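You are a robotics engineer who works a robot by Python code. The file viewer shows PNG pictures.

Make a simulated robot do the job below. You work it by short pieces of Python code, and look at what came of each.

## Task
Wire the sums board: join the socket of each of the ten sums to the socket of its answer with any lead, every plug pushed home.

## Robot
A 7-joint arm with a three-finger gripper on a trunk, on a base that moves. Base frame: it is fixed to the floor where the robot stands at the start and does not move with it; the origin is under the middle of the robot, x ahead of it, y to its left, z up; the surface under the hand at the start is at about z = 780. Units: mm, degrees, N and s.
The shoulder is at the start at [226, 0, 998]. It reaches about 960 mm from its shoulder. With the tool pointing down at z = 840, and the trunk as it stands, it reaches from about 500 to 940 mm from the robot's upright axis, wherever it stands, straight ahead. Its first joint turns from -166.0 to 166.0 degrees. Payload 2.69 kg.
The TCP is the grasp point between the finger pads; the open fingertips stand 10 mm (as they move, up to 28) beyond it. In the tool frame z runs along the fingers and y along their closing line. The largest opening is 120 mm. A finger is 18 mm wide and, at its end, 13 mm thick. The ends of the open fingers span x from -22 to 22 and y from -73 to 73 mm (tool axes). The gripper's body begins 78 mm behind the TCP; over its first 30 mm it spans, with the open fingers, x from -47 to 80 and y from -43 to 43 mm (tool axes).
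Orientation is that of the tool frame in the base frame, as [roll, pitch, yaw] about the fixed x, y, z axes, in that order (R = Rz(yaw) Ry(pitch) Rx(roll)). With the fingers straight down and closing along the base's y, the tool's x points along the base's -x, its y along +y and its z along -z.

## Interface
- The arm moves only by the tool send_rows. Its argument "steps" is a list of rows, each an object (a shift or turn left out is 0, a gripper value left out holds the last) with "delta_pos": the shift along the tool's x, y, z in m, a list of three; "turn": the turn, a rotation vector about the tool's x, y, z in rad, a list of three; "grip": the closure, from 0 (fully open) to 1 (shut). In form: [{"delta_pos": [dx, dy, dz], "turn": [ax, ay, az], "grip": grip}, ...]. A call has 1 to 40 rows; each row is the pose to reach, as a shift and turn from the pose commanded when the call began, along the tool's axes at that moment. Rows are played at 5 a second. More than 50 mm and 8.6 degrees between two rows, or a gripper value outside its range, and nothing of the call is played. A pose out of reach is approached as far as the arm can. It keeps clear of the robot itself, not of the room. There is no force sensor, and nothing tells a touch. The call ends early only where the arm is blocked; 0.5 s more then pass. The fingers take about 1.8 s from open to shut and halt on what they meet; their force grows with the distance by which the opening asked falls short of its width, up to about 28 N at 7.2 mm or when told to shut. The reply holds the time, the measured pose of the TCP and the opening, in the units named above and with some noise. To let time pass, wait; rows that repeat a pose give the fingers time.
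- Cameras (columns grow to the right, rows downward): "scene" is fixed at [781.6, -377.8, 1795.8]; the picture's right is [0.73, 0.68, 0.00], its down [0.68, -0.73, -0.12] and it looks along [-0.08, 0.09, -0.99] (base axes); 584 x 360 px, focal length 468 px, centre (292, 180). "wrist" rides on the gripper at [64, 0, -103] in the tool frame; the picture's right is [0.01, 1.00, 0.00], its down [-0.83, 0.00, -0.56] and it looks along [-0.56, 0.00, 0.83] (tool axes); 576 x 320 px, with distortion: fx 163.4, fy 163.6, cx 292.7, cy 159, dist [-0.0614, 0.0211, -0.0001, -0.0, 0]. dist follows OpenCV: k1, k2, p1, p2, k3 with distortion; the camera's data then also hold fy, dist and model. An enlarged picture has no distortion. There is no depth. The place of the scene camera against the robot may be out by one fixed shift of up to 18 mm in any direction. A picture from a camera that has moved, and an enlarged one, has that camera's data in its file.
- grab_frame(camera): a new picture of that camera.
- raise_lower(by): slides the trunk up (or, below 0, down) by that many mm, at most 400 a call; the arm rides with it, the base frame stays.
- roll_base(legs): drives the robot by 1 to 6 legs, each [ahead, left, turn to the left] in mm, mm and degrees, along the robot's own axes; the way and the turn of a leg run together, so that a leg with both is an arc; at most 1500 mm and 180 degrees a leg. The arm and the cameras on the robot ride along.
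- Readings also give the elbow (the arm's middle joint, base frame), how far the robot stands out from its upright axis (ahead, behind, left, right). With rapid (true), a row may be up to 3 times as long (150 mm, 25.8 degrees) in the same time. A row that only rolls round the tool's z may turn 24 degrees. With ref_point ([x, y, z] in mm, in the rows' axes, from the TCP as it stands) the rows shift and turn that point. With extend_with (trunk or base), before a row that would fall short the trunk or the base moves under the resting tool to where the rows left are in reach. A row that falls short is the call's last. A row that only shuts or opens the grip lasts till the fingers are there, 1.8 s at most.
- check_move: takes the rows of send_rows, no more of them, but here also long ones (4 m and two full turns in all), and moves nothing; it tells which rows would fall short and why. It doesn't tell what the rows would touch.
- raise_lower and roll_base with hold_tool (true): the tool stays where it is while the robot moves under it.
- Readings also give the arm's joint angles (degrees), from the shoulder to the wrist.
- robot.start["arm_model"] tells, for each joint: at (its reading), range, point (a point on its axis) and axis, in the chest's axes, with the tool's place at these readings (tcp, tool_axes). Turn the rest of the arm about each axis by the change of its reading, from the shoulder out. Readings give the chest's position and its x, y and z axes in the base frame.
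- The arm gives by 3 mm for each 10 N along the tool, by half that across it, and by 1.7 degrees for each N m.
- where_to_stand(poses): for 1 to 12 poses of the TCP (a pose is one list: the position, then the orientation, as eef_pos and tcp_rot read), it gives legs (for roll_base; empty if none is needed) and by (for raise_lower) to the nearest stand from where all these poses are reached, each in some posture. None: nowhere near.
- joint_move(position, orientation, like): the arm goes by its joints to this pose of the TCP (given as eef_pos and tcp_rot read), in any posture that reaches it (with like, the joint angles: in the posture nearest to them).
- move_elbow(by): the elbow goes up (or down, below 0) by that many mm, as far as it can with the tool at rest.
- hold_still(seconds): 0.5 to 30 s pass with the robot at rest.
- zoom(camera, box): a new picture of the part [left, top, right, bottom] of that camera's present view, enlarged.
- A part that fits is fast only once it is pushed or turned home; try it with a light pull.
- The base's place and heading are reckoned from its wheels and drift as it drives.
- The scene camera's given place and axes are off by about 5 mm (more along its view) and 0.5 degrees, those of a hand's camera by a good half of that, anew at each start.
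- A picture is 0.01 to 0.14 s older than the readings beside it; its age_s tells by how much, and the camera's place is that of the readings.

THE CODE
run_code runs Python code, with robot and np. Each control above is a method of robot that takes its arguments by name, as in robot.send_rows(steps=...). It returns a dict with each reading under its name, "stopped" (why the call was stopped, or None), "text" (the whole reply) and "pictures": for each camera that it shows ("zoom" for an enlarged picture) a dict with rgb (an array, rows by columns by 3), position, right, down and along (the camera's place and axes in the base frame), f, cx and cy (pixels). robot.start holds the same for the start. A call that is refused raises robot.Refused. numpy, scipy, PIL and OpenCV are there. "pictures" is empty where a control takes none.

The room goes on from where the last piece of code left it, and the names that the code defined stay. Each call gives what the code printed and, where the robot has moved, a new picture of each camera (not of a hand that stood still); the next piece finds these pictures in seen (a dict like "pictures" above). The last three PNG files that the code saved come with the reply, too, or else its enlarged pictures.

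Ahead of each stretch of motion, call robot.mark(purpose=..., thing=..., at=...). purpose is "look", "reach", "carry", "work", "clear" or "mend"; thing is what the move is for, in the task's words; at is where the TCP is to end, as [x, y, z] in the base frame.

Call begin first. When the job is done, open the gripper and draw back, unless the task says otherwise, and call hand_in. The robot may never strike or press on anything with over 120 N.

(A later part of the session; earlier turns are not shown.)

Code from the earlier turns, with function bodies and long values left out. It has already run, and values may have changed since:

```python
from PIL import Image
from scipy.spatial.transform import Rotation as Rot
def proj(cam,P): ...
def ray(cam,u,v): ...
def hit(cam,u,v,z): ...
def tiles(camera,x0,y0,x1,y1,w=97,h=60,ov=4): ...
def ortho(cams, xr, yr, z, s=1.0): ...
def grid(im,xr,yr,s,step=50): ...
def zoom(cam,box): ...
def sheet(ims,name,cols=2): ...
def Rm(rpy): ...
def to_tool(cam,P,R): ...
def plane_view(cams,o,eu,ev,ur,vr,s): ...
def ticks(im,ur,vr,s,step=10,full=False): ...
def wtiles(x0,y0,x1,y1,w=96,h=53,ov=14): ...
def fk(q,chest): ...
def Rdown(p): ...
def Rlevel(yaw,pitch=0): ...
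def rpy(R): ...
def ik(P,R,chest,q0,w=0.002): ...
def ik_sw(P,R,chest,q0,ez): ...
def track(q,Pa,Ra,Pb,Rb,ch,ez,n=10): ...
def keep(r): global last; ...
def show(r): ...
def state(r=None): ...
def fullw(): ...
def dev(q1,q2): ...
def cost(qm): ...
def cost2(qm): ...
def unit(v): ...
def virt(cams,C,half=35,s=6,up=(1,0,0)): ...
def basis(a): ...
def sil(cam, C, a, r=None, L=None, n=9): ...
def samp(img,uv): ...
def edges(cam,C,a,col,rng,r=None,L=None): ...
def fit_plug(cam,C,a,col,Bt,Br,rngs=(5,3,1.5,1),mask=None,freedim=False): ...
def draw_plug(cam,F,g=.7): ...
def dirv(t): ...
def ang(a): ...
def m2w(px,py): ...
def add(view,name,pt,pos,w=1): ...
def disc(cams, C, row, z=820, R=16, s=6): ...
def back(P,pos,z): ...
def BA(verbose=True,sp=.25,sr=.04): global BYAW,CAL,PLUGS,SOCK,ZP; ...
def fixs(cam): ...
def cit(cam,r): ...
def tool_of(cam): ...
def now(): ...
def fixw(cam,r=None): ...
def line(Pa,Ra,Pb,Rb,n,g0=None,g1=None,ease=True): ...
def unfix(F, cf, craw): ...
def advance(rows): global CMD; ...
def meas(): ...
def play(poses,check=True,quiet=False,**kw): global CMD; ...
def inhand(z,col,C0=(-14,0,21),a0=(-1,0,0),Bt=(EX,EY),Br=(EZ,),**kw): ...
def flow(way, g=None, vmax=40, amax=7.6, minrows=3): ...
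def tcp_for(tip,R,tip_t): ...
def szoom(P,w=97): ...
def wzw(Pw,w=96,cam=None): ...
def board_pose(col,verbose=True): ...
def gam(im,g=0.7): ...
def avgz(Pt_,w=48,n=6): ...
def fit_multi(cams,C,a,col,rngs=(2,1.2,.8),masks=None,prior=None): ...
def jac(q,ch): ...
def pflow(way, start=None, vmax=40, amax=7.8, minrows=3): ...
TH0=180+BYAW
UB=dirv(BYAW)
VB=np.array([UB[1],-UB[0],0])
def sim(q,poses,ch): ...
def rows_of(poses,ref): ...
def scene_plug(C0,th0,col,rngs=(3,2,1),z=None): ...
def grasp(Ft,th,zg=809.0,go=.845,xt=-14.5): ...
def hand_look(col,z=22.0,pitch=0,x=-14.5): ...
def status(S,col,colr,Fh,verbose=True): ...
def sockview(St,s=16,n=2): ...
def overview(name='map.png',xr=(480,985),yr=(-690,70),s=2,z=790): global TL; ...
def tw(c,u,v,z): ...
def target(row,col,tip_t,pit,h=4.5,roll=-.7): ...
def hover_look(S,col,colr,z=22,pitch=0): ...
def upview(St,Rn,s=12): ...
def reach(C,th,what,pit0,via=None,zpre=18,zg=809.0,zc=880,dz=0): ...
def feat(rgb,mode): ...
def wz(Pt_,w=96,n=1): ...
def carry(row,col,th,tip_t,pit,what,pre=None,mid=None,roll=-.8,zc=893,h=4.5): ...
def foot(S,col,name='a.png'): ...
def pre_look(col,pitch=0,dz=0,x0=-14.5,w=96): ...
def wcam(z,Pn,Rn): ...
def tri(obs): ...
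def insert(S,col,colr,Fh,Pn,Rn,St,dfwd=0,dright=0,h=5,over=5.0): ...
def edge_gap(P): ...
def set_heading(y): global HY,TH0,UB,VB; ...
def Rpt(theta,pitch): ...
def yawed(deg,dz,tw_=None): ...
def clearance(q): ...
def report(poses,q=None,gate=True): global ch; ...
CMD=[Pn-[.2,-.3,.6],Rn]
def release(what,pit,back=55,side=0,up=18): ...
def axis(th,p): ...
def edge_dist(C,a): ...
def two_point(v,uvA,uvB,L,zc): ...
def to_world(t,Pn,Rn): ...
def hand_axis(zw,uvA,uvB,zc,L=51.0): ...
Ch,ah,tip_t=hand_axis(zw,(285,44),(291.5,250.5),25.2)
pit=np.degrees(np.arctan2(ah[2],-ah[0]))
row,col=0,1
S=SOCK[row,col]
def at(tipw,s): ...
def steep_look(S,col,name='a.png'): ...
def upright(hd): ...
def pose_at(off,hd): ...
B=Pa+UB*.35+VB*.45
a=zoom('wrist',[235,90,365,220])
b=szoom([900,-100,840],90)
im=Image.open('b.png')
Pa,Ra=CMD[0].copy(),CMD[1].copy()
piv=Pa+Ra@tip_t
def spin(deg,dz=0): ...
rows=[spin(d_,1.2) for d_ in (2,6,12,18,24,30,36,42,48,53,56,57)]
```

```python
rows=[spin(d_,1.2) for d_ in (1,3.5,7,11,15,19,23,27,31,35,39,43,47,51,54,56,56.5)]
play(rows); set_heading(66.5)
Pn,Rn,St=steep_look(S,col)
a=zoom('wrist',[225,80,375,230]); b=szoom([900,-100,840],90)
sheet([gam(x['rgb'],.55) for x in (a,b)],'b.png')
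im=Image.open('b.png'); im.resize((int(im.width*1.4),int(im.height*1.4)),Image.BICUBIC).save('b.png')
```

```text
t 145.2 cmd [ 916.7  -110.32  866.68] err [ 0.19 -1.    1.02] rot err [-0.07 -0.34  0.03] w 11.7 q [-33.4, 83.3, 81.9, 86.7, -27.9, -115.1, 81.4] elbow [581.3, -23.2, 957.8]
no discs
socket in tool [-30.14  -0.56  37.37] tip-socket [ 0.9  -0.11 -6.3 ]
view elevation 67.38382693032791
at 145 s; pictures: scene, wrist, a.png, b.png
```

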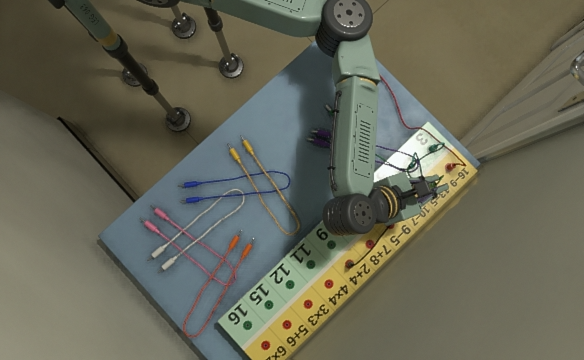

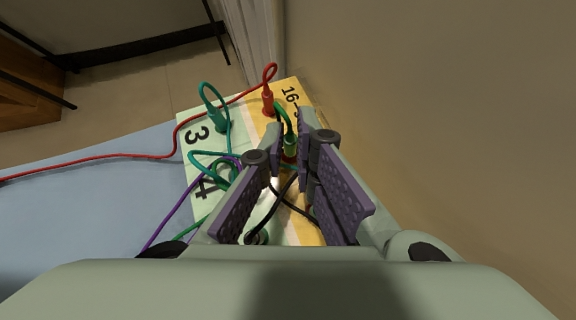

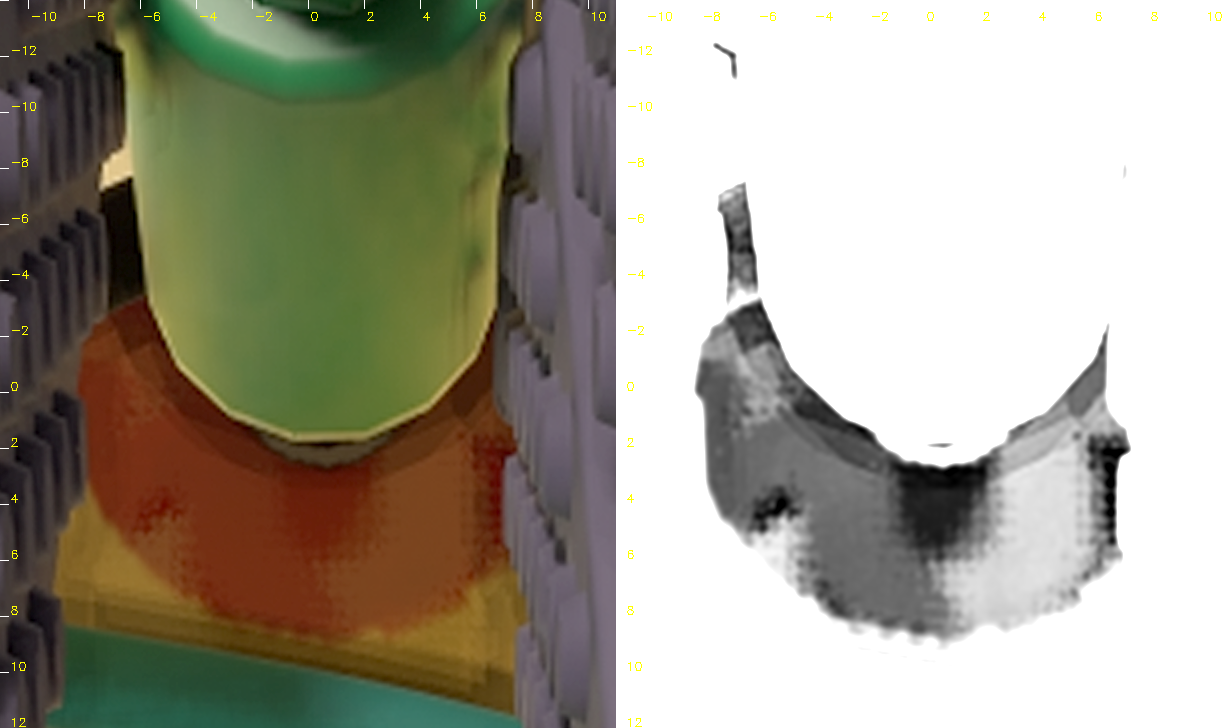

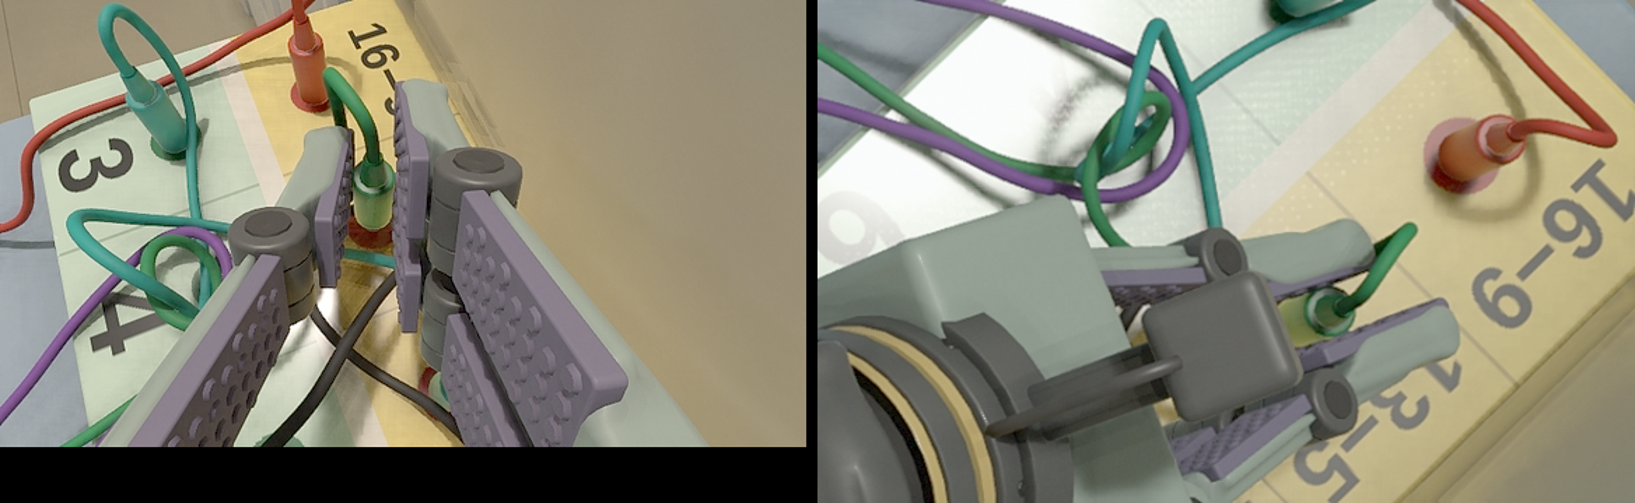

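```python
Pa,Ra=CMD[0].copy(),CMD[1].copy()
robot.mark(purpose='work',thing='push the green plug home in the socket of 13-5',at=(Pa-[0,0,9.5]).tolist())
play(line(Pa,Ra,Pa+[-.3,0,-14.5],Ra,5,1,1))
Pn,Rn,St=steep_look(S,col)
print(meas()[0],(meas()[0]+CMD[1]@(Ch+ah*13))-S)
```

```text
t 146.3 cmd [ 916.4  -110.32  852.18] err [-0.85 -1.54  8.83] rot err [ 0.25 -1.28  0.02] w 11.7 q [-33.8, 82.5, 82.6, 87.4, -26.8, -114.6, 80.5] elbow [582.0, -21.5, 954.4]
no discs
socket in tool [-18.18  -0.35  29.18] tip-socket [  0.6   -0.11 -20.8 ]
view elevation 65.18086316871288
[ 915.55 -111.86  861.01] [-0.25 -1.65  3.03]
at 146 s; pictures: scene, wrist, a.png
```

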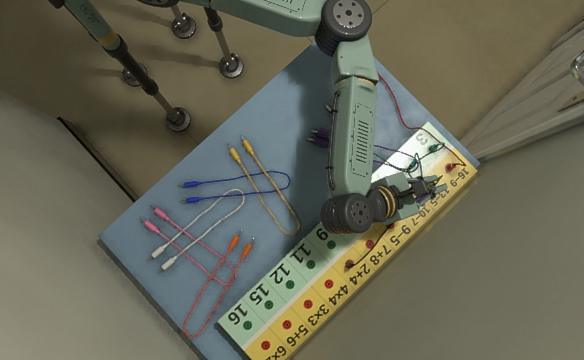

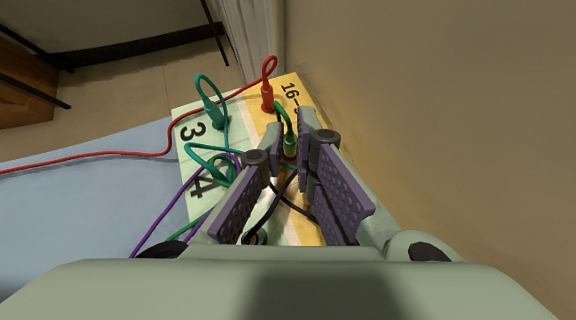

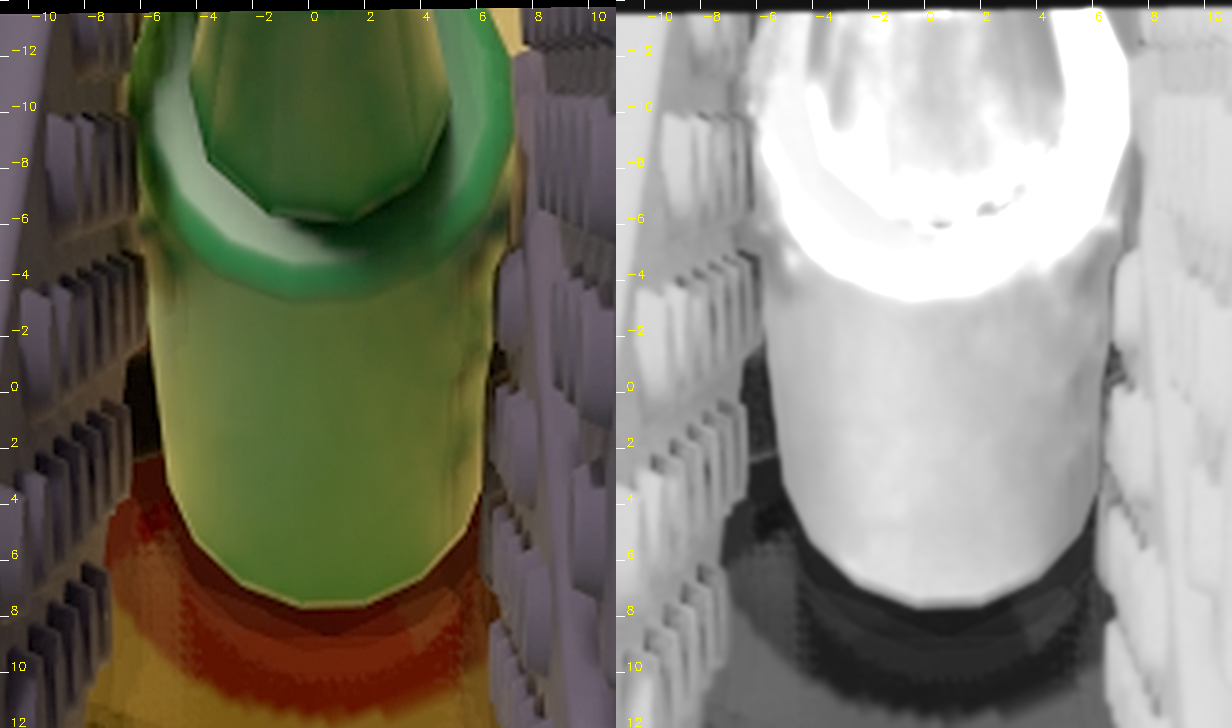

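```python
Pa,Ra=CMD[0].copy(),CMD[1].copy()
robot.mark(purpose='mend',thing='free the black lead from under the green plug',at=(Pa+[0,0,16]).tolist())
play(line(Pa,Ra,Pa+[0,0,17.5],Ra,5,1,1))
a=zoom('wrist',[262,120,322,190]); b=szoom([920,-95,830],45); c=zoom('wrist',[215,130,335,240]); d=szoom([890,-100,830],90)
sheet([gam(x['rgb'],.5) for x in (a,b,c,d)],'b.png')
im=Image.open('b.png'); im.resize((int(im.width*1.4),int(im.height*1.4)),Image.BICUBIC).save('b.png')
```

```text
t 147.7 cmd [ 916.4  -110.32  869.68] err [ 0.77 -0.94  0.26] rot err [-0.05 -0.22  0.  ] w 11.7 q [-33.6, 85.3, 82.6, 86.7, -30.2, -115.0, 80.8] elbow [583.8, -20.0, 963.2]
at 148 s; pictures: scene, wrist, b.png
```

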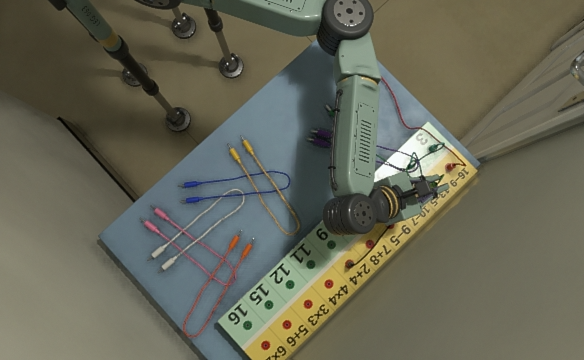

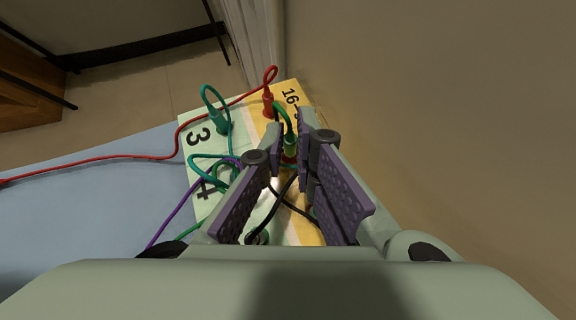

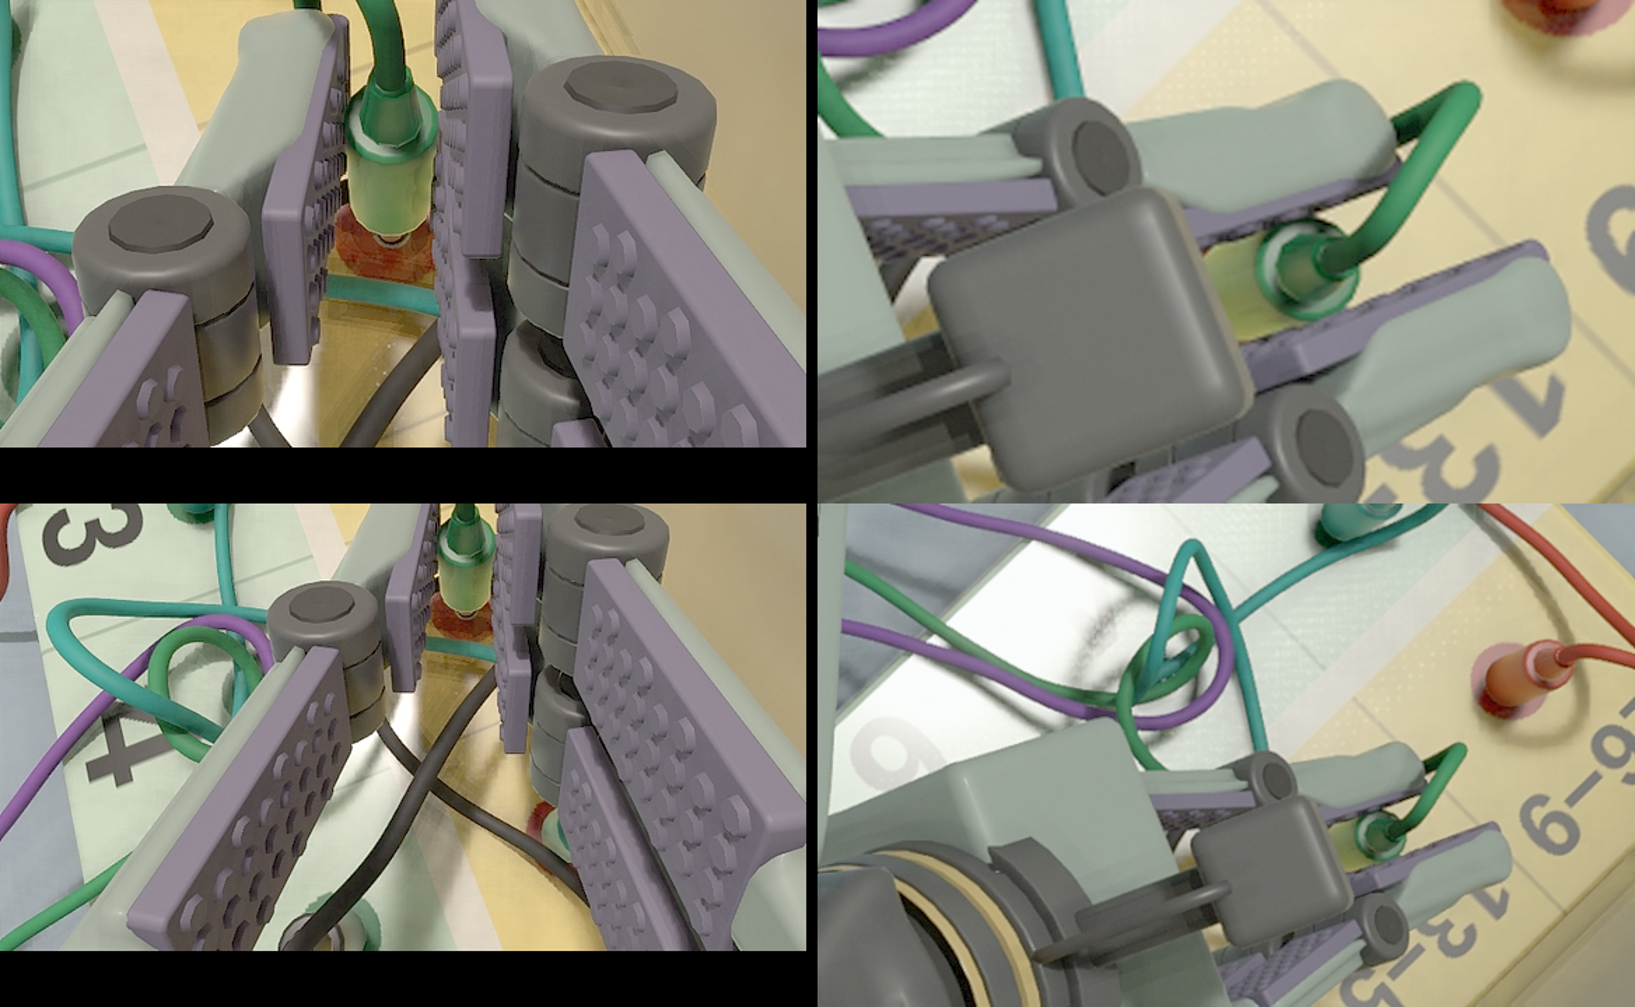

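```python
Pa,Ra=CMD[0].copy(),CMD[1].copy(); piv=Pa+Ra@tip_t+[-.3,0,0]
rows=[spin(d_,0) for d_ in (-2,-6,-10,-14,-17,-18)]
play(rows,quiet=True); set_heading(48.5)
Pa,Ra=CMD[0].copy(),CMD[1].copy(); sh=(Pa+Ra@(Ch+ah*13))[2]-S[2]+.3; print('shoulder above board',sh)
robot.mark(purpose='work',thing='push the green plug home in the socket of 13-5',at=(Pa-[0,0,sh]).tolist())
play(line(Pa,Ra,Pa-[0,0,sh+3.5],Ra,5,1,1))
Pn,Rn,St=steep_look(S,col)
print((meas()[0]+meas()[1]@(Ch+ah*13))-S)
a=zoom('wrist',[225,80,375,230]); b=szoom([910,-100,840],70)
sheet([gam(x['rgb'],.55) for x in (a,b)],'b.png')
im=Image.open('b.png'); im.resize((int(im.width*1.4),int(im.height*1.4)),Image.BICUBIC).save('b.png')
```

```text
shoulder above board 12.00000000000016
t 150.2 cmd [ 912.65 -107.78  854.18] err [-0.09 -1.85  6.55] rot err [ 0.46 -0.76  0.45] w 11.7 q [-43.5, 84.0, 84.5, 100.5, -28.8, -103.4, 88.7] elbow [552.1, 29.8, 954.7]
discs [(0, 0)] res [0.02] tcp-cmd [-0.09  0.96  4.31] sd [0.32 0.64 0.81] rot-cmd [ 0.49 -0.77  0.45]
socket in tool [-24.18   0.69  31.94] tip-socket [  0.83   1.38 -14.27]
view elevation 65.73263701269455
[ 0.63 -1.58  2.96]
at 150 s; pictures: scene, wrist, a.png, b.png
```

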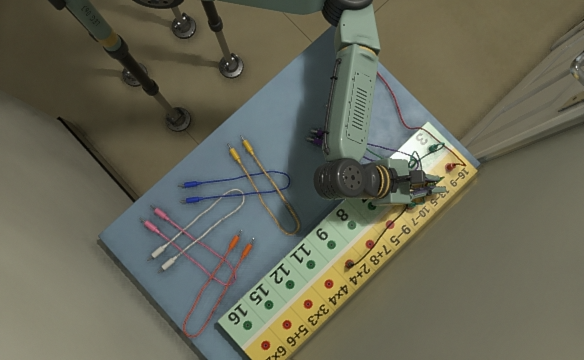

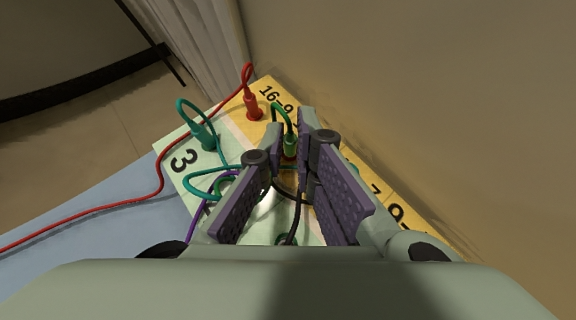

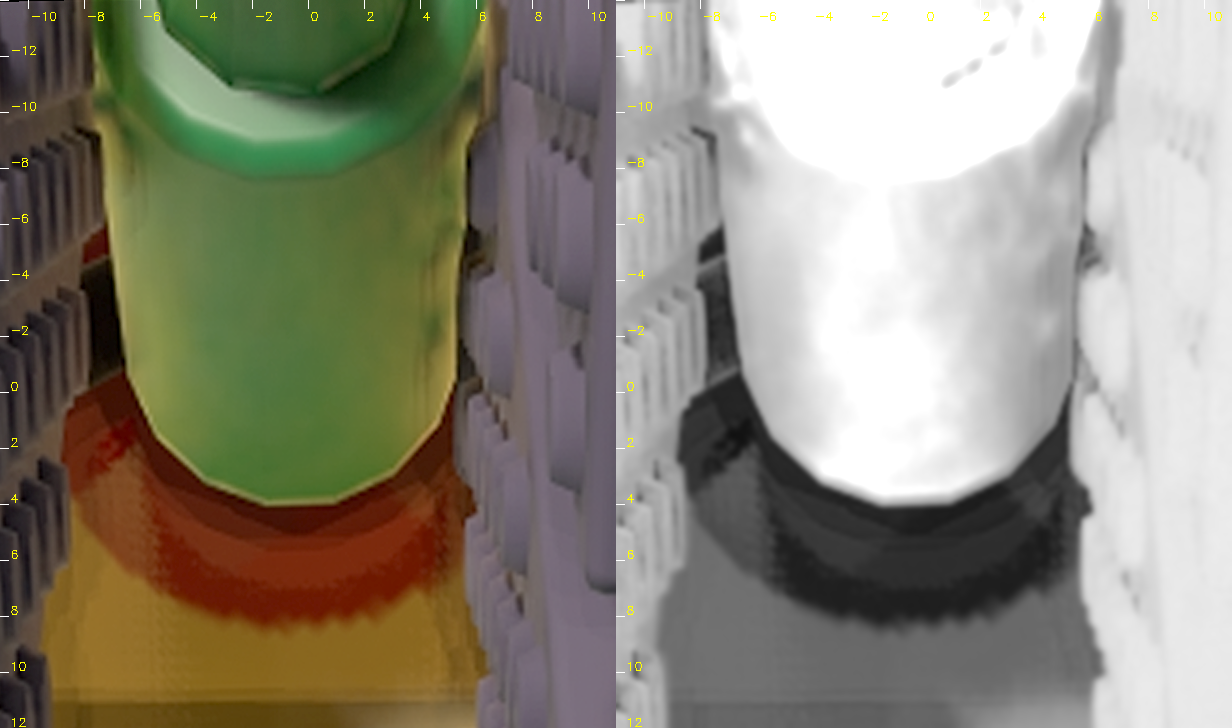

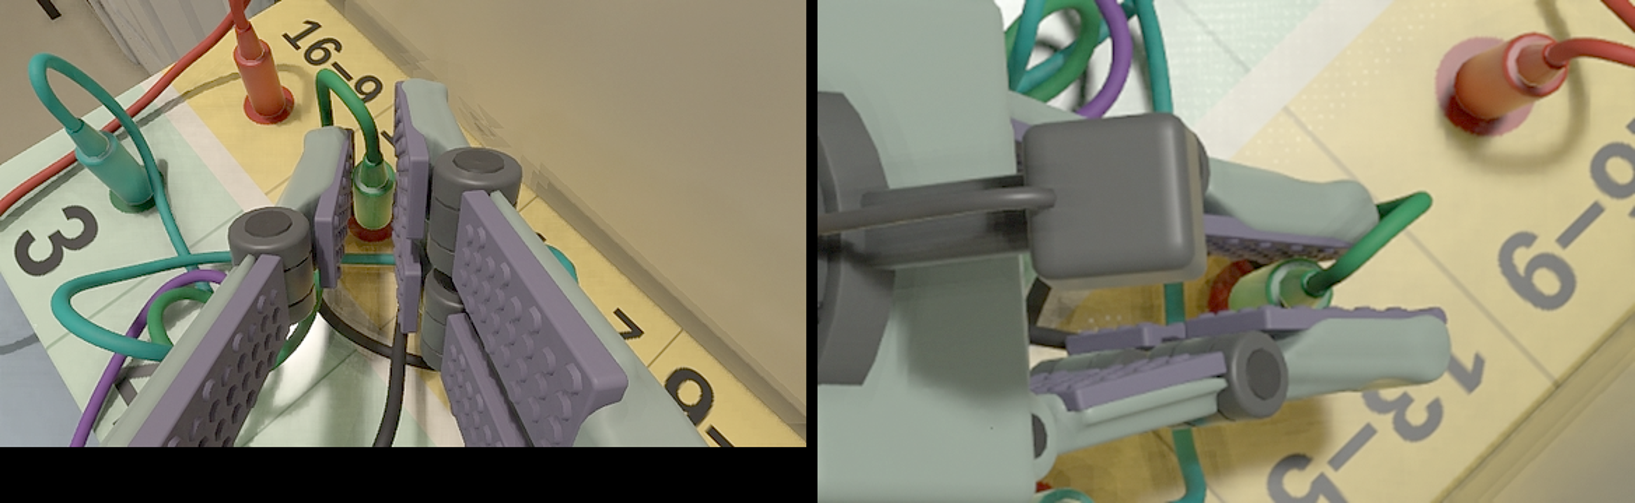

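```python
Ra=CMD[1].copy(); Pa=CMD[0].copy(); P00=Pa+[0,0,S[2]-(Pa+Ra@tip_t)[2]-.3]   # command for the tip on the socket's mouth
def po(dx,dy,h): return (P00+[dx,dy,h],Ra)
robot.mark(purpose='mend',thing='lift the green pin out of the black loop',at=po(0,0,9)[0].tolist())
play(line(Pa,Ra,*po(0,0,2),6,1,1),quiet=True)
rows=flow([po(-5,-11,2.5),po(-9,-19,5),po(-8,-17,22),po(0,-1,24),po(0,0,9)],1.0,vmax=10); rows+=[rows[-1]]
report(rows); play(rows)
Pn,Rn,St=steep_look(S,col)
a=zoom('wrist',[225,80,375,230]); b=szoom([910,-100,840],70)
sheet([gam(x['rgb'],.55) for x in (a,b)],'b.png')
im=Image.open('b.png'); im.resize((int(im.width*1.4),int(im.height*1.4)),Image.BICUBIC).save('b.png')
```

```text
rows 10 end q [ -44.   86.   82.  100.  -31. -104.   91.] elbow [549.  32. 965.] elbow z 962.0 973.0 margins [120.  37.  64.  45. 132.   8.  81.] min|q6| 104.0 clear 180
t 153.8 cmd [ 912.65 -107.78  881.68] err [-0.23 -0.62 -0.64] rot err [0.19 0.1  0.44] w 11.7 q [-43.2, 85.3, 82.2, 100.1, -30.7, -104.7, 90.7] elbow [554.5, 30.3, 964.5]
no discs
socket in tool [-42.34   0.06  46.1 ] tip-socket [ 0.3  -0.11  8.7 ]
view elevation 69.22728081388685
at 154 s; pictures: scene, wrist, a.png, b.png
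```

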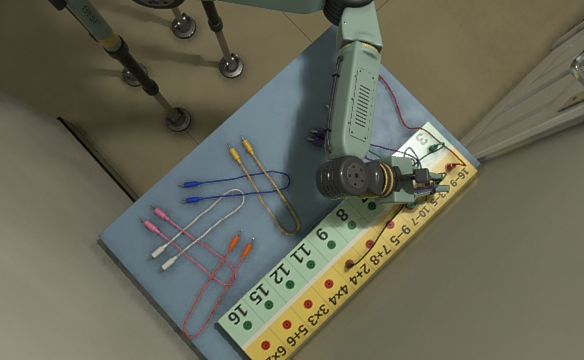

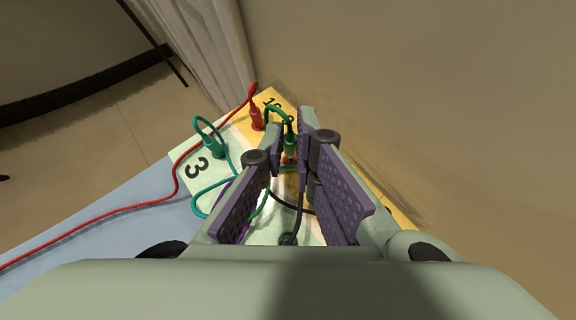

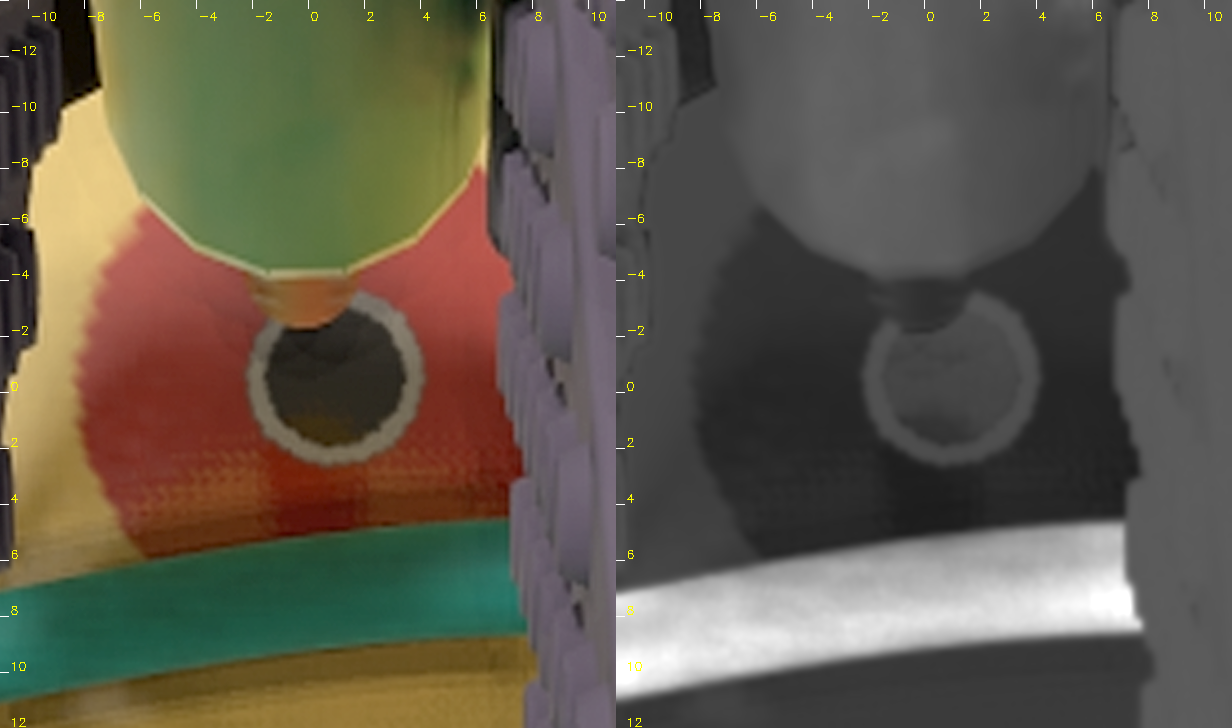

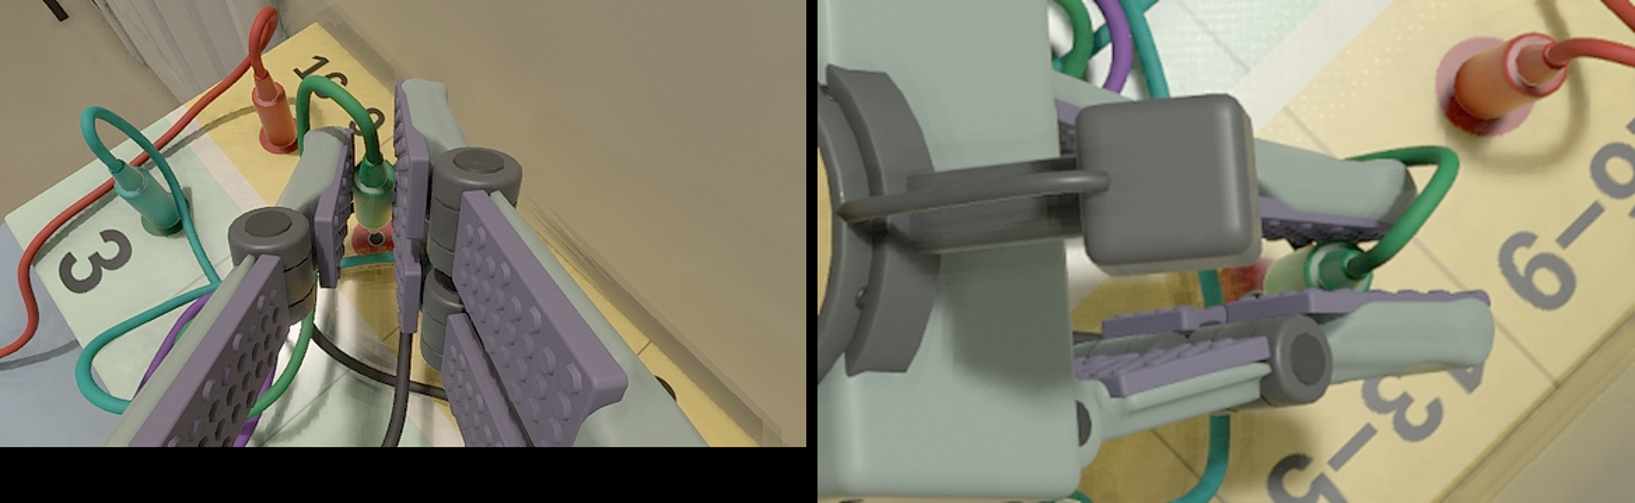

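```python
robot.mark(purpose='mend',thing='lift the green pin out of the black loop',at=po(6,10,46)[0].tolist())
rows=flow([po(-12,-22,12),po(-16,-28,30),po(-12,-20,47),po(4,6,47)],1.0,vmax=14)
report(rows); play(rows)
a=zoom('wrist',[225,90,375,240]); b=szoom([910,-100,850],90)
sheet([gam(x['rgb'],.55) for x in (a,b)],'b.png')
im=Image.open('b.png'); im.resize((int(im.width*1.4),int(im.height*1.4)),Image.BICUBIC).save('b.png')
```

```text
rows 9 end q [ -43.   88.   79.   99.  -33. -105.   94.] elbow [551.  31. 983.] elbow z 964.0 983.0 margins [121.  36.  65.  44. 130.   6.  78.] min|q6| 105.0 clear 182
t 156.1 cmd [ 916.65 -101.78  919.68] err [-0.54 -1.26 -0.12] rot err [ 0.09 -0.05  0.47] w 11.7 q [-43.5, 91.0, 81.7, 98.8, -36.1, -103.8, 90.8] elbow [550.2, 29.4, 1002.5]
at 156 s; pictures: scene, wrist, b.png
```

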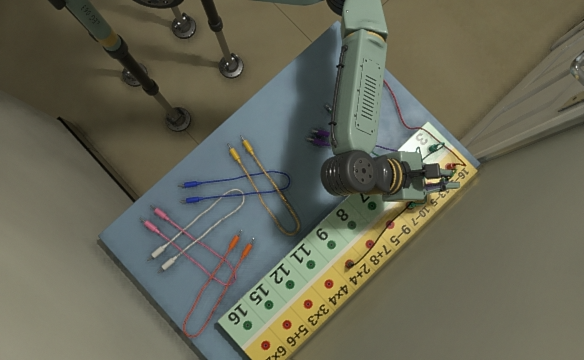

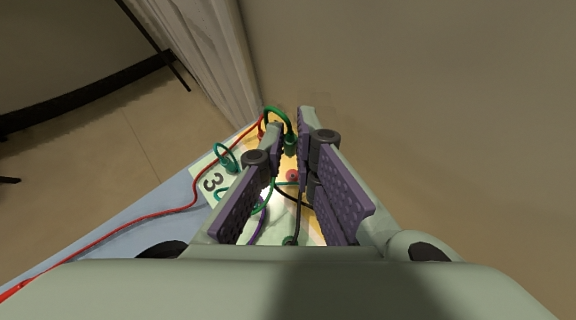

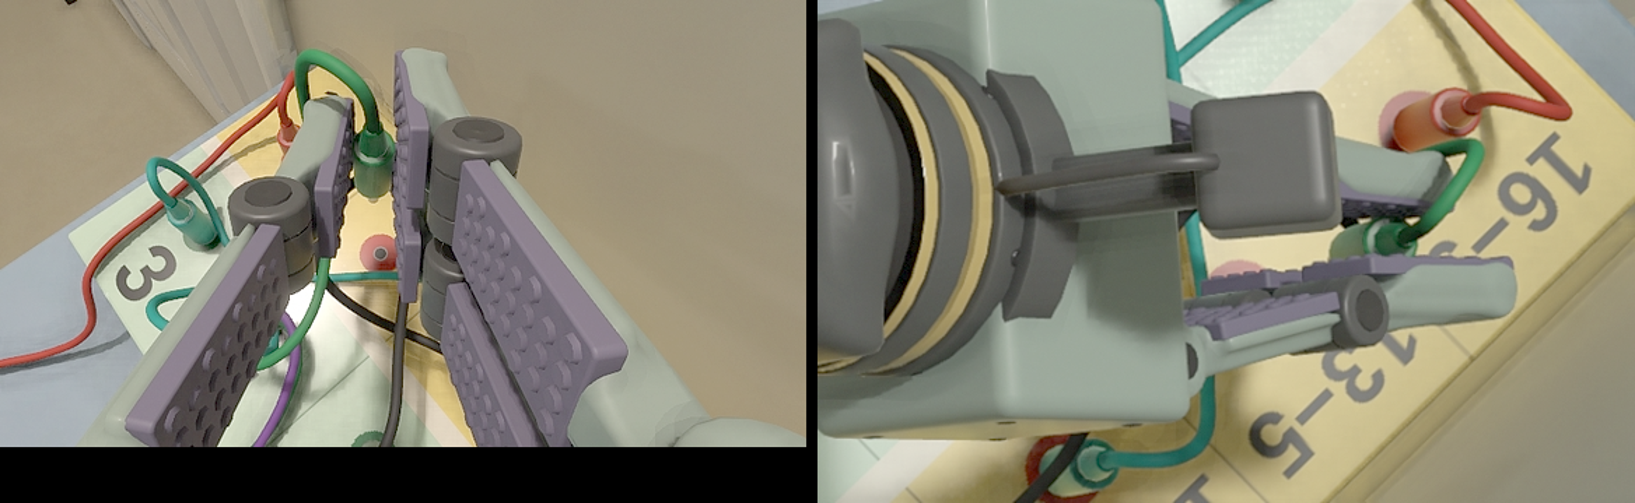

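```python
c1=avgz([-40,0,40],60,4); c2=avgz([-85,0,45],90,4)
im1=gam(c1['rgb'],.45); im2=gam(c2['rgb'],.5)
Image.fromarray(np.vstack([im1,im2])).resize((1152,1280),Image.BICUBIC).save('a.png'); print(c1['f'],c2['f'])
```

```text
1564.9 1033.7
at 156 s; pictures: a.png
```

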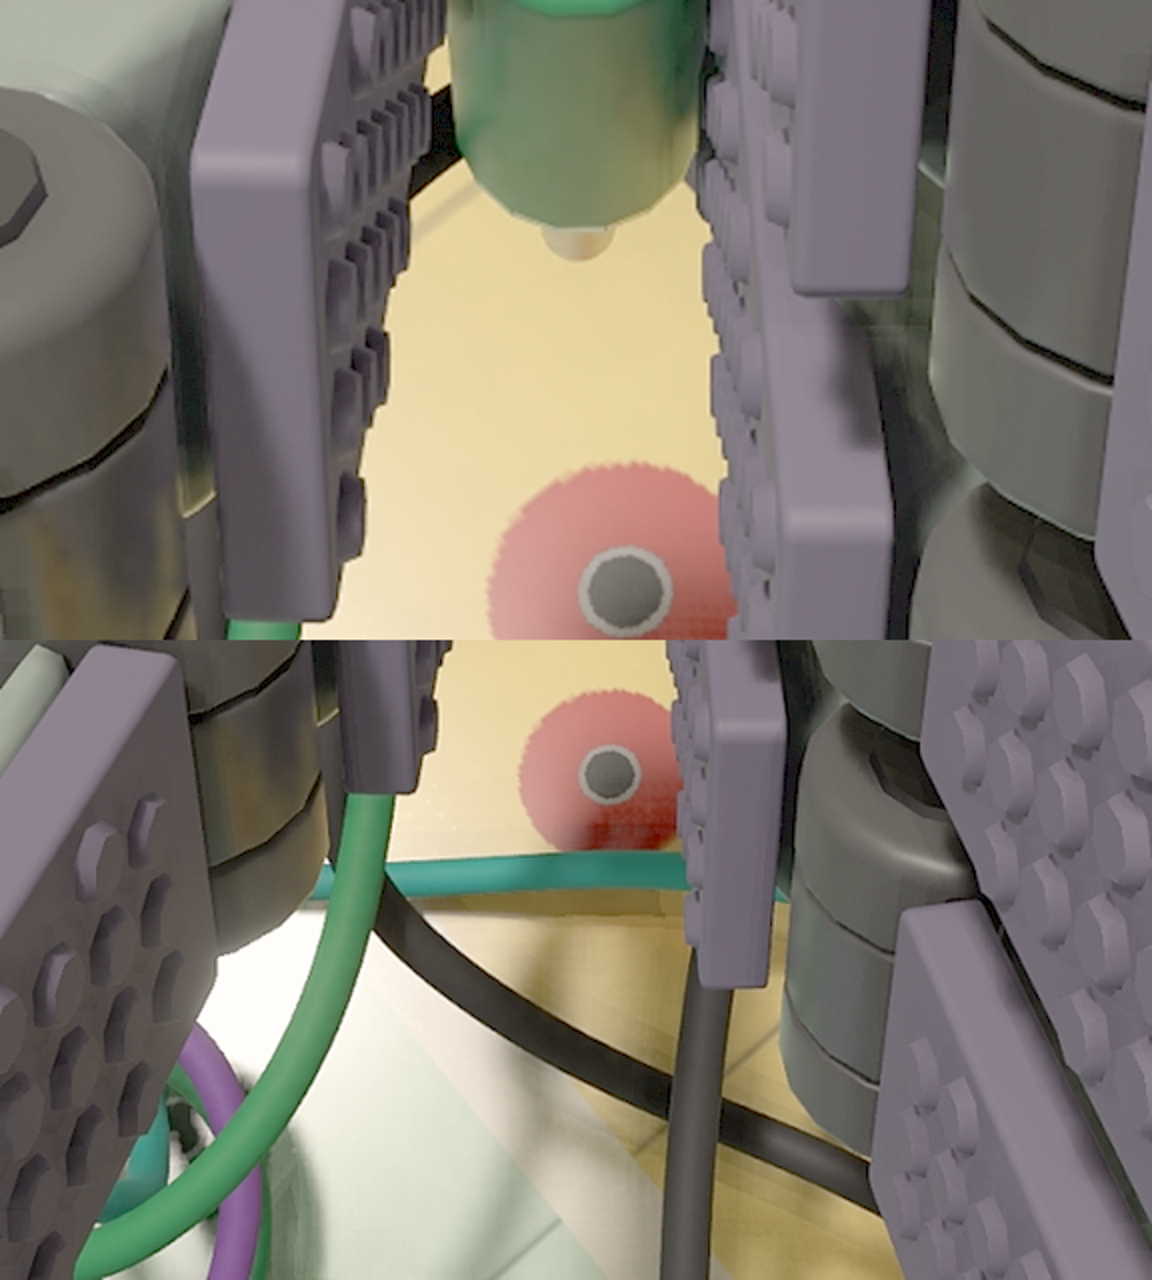

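```python
import inspect
print(CMD)
r=robot.grab_frame(camera='wrist')
from PIL import Image
im=r['pictures']['wrist']['rgb']
Image.fromarray(im).resize((1728,960),Image.LANCZOS).save('a.png')
```

```text
[array([ 916.65, -101.78,  919.68]), array([[ 0.41,  0.71,  0.58],
       [ 0.4 , -0.71,  0.58],
       [ 0.82, -0.  , -0.57]])]
at 156 s; pictures: a.png
```

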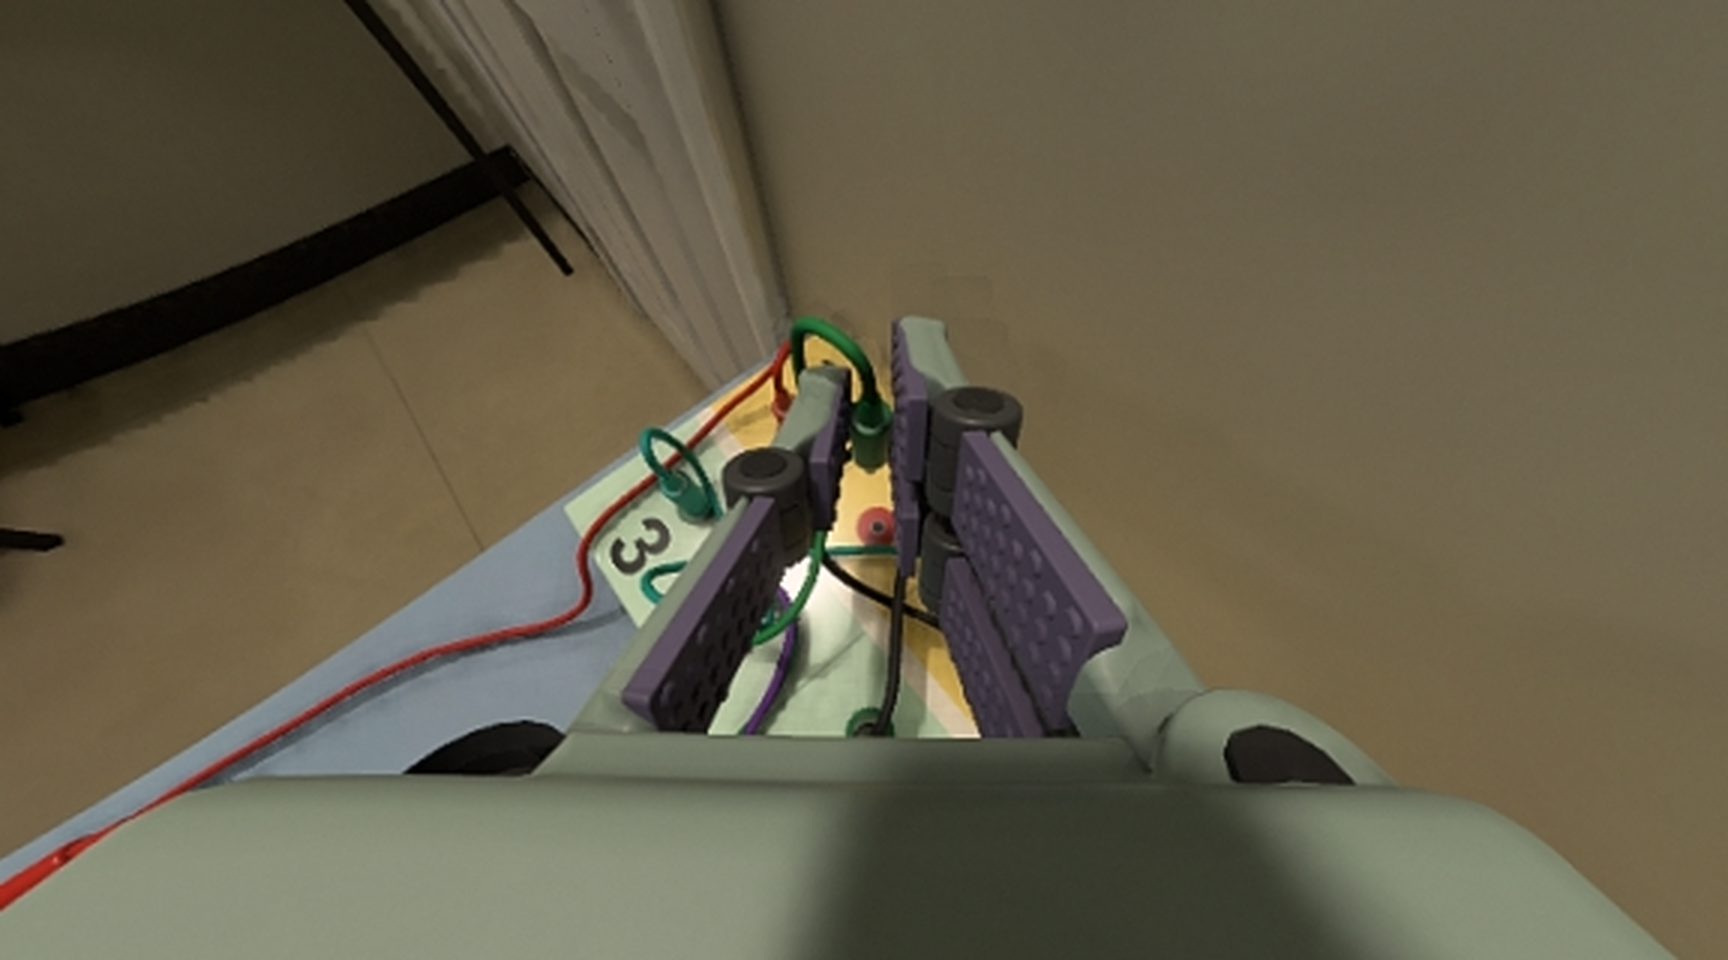

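```python
a=zoom('wrist',[230,95,350,245])
print(type(a), a.keys() if isinstance(a,dict) else None)
Image.fromarray(gam(a['rgb'])).save('a.png')
b=zoom('wrist',[260,125,320,200])
Image.fromarray(gam(b['rgb'])).save('b.png')
c=szoom(SOCK[0,1],140)
print(type(c))
Image.fromarray(gam(c['rgb'] if isinstance(c,dict) else c)).save('c.png')
print(a['rgb'].shape,b['rgb'].shape)
```

```text
<class 'dict'> dict_keys(['position', 'right', 'down', 'along', 'f', 'cx', 'cy', 'age_s', 'rgb'])
<class 'dict'>
(320, 576, 3) (320, 576, 3)
at 156 s; pictures: a.png, b.png, c.png
```

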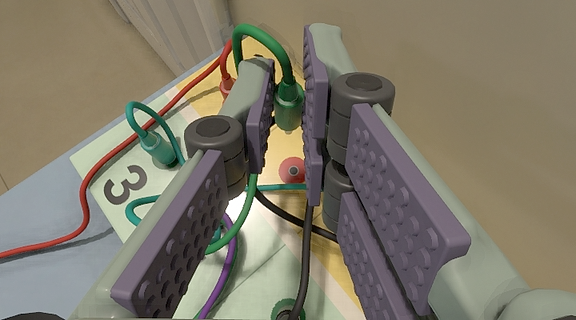

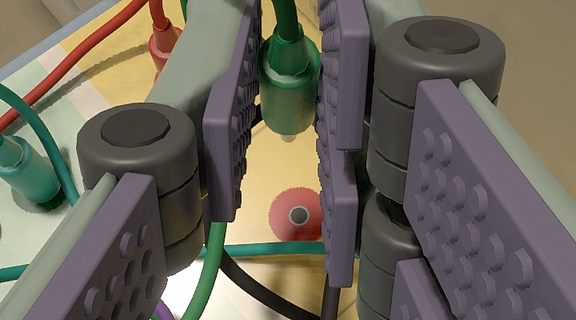

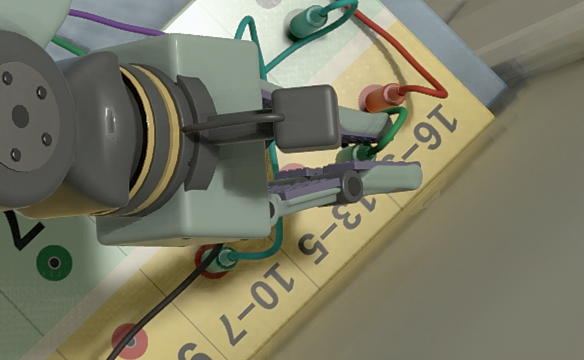

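```python
def zz(cam,cx,cy,w,n=4):
    acc=None
    for i in range(n):
        a=zoom(cam,[cx-w/2,cy-w*0.2778,cx+w/2,cy+w*0.2778])
        acc=a['rgb'].astype(float) if acc is None else acc+a['rgb']
    return (acc/n).astype(np.uint8)
ims=[zz('wrist',290,150,60),zz('wrist',280,185,60),zz('wrist',275,120,60),zz('wrist',295,215,96)]
W=np.vstack([np.hstack(ims[:2]),np.hstack(ims[2:])])
Image.fromarray(gam(W,0.6)).resize((1728,960),Image.LANCZOS).save('a.png')
```

```text
at 156 s; pictures: a.png
```

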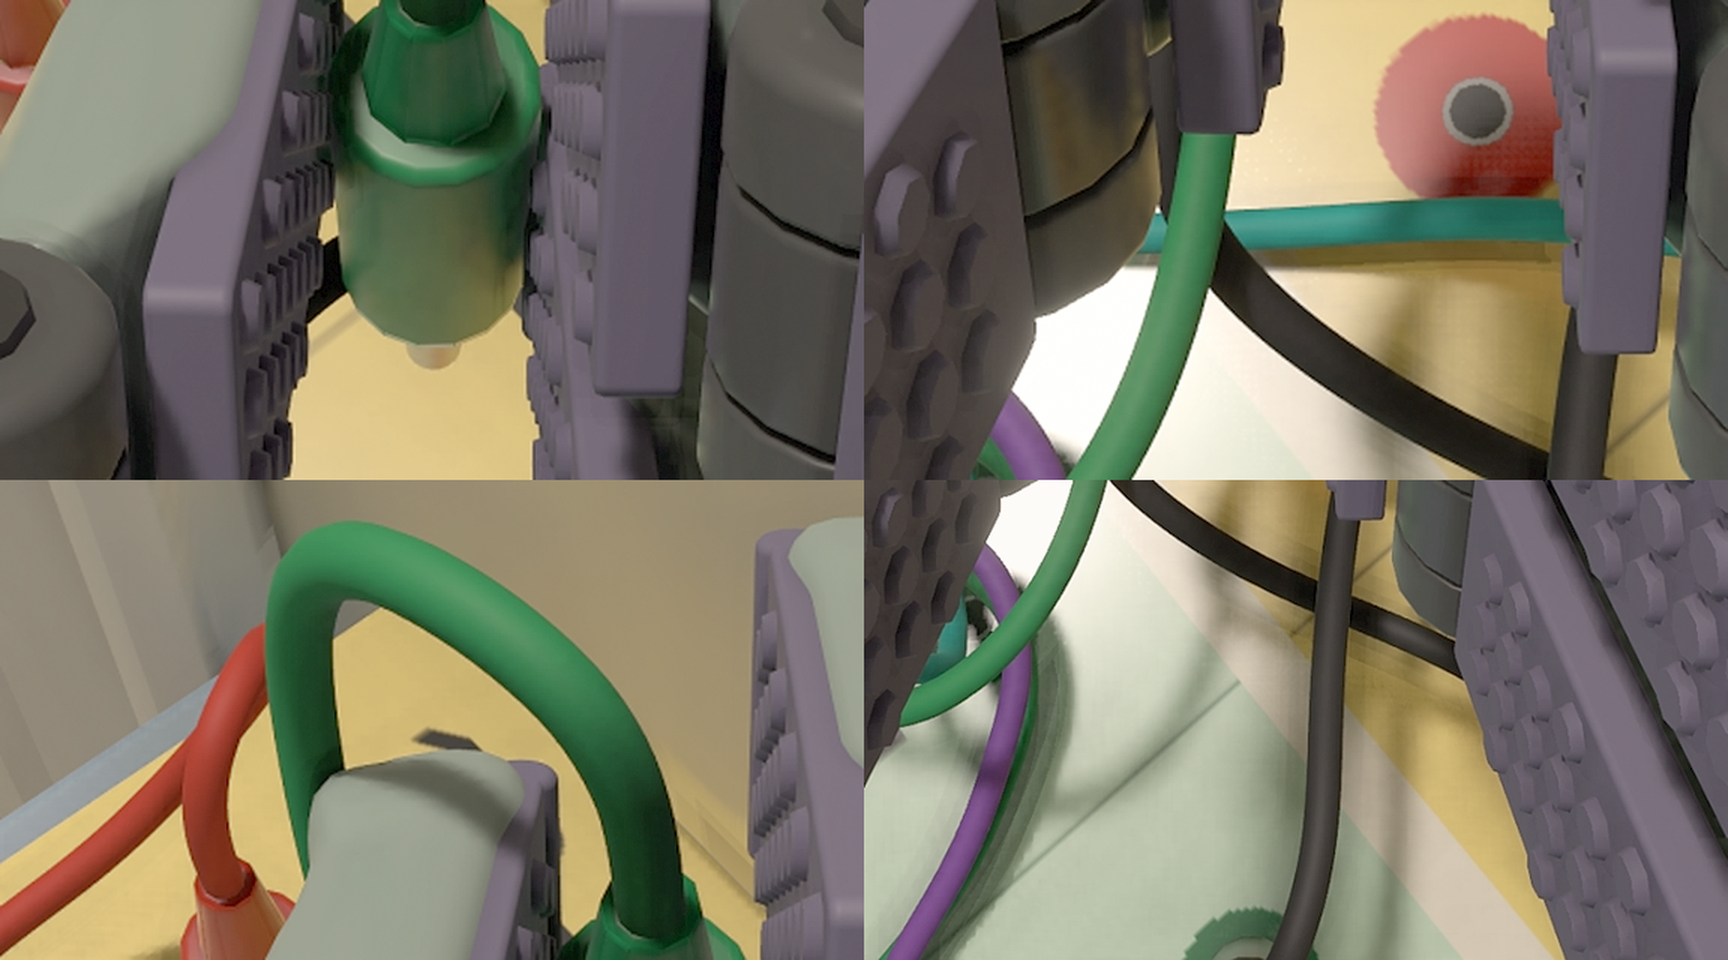

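```python
P1,R1=po(6,12,64); P2,R2=po(12,32,64)
robot.mark(purpose='mend',thing='green plug: lift the pin out of the black lead\'s loop',at=[float(v) for v in P2])
rows=flow([(CMD[0],CMD[1]),(P1,R1),(P2,R2)],g=1,vmax=12)
print(len(rows)); report(rows)
play(rows)
ims=[zz('wrist',290,165,150),zz('wrist',290,160,70)]
W=np.vstack(ims)
Image.fromarray(gam(W,0.6)).resize((1152,1280),Image.LANCZOS).save('a.png')
```

```text
5
rows 5 end q [ -46.   92.   80.   97.  -37. -101.   94.] elbow [ 541.   43. 1010.] elbow z 1005.0 1010.0 margins [118.  32.  66.  48. 127.  12.  78.] min|q6| 101.0 clear 222
t 157.7 cmd [924.65 -75.78 936.68] err [-0.76 -0.03 -0.38] rot err [ 0.2  -0.1   0.53] w 11.7 q [-45.5, 92.0, 80.2, 96.7, -37.0, -101.5, 94.1] elbow [544.6, 41.7, 1010.1]
at 158 s; pictures: scene, wrist, a.png
```

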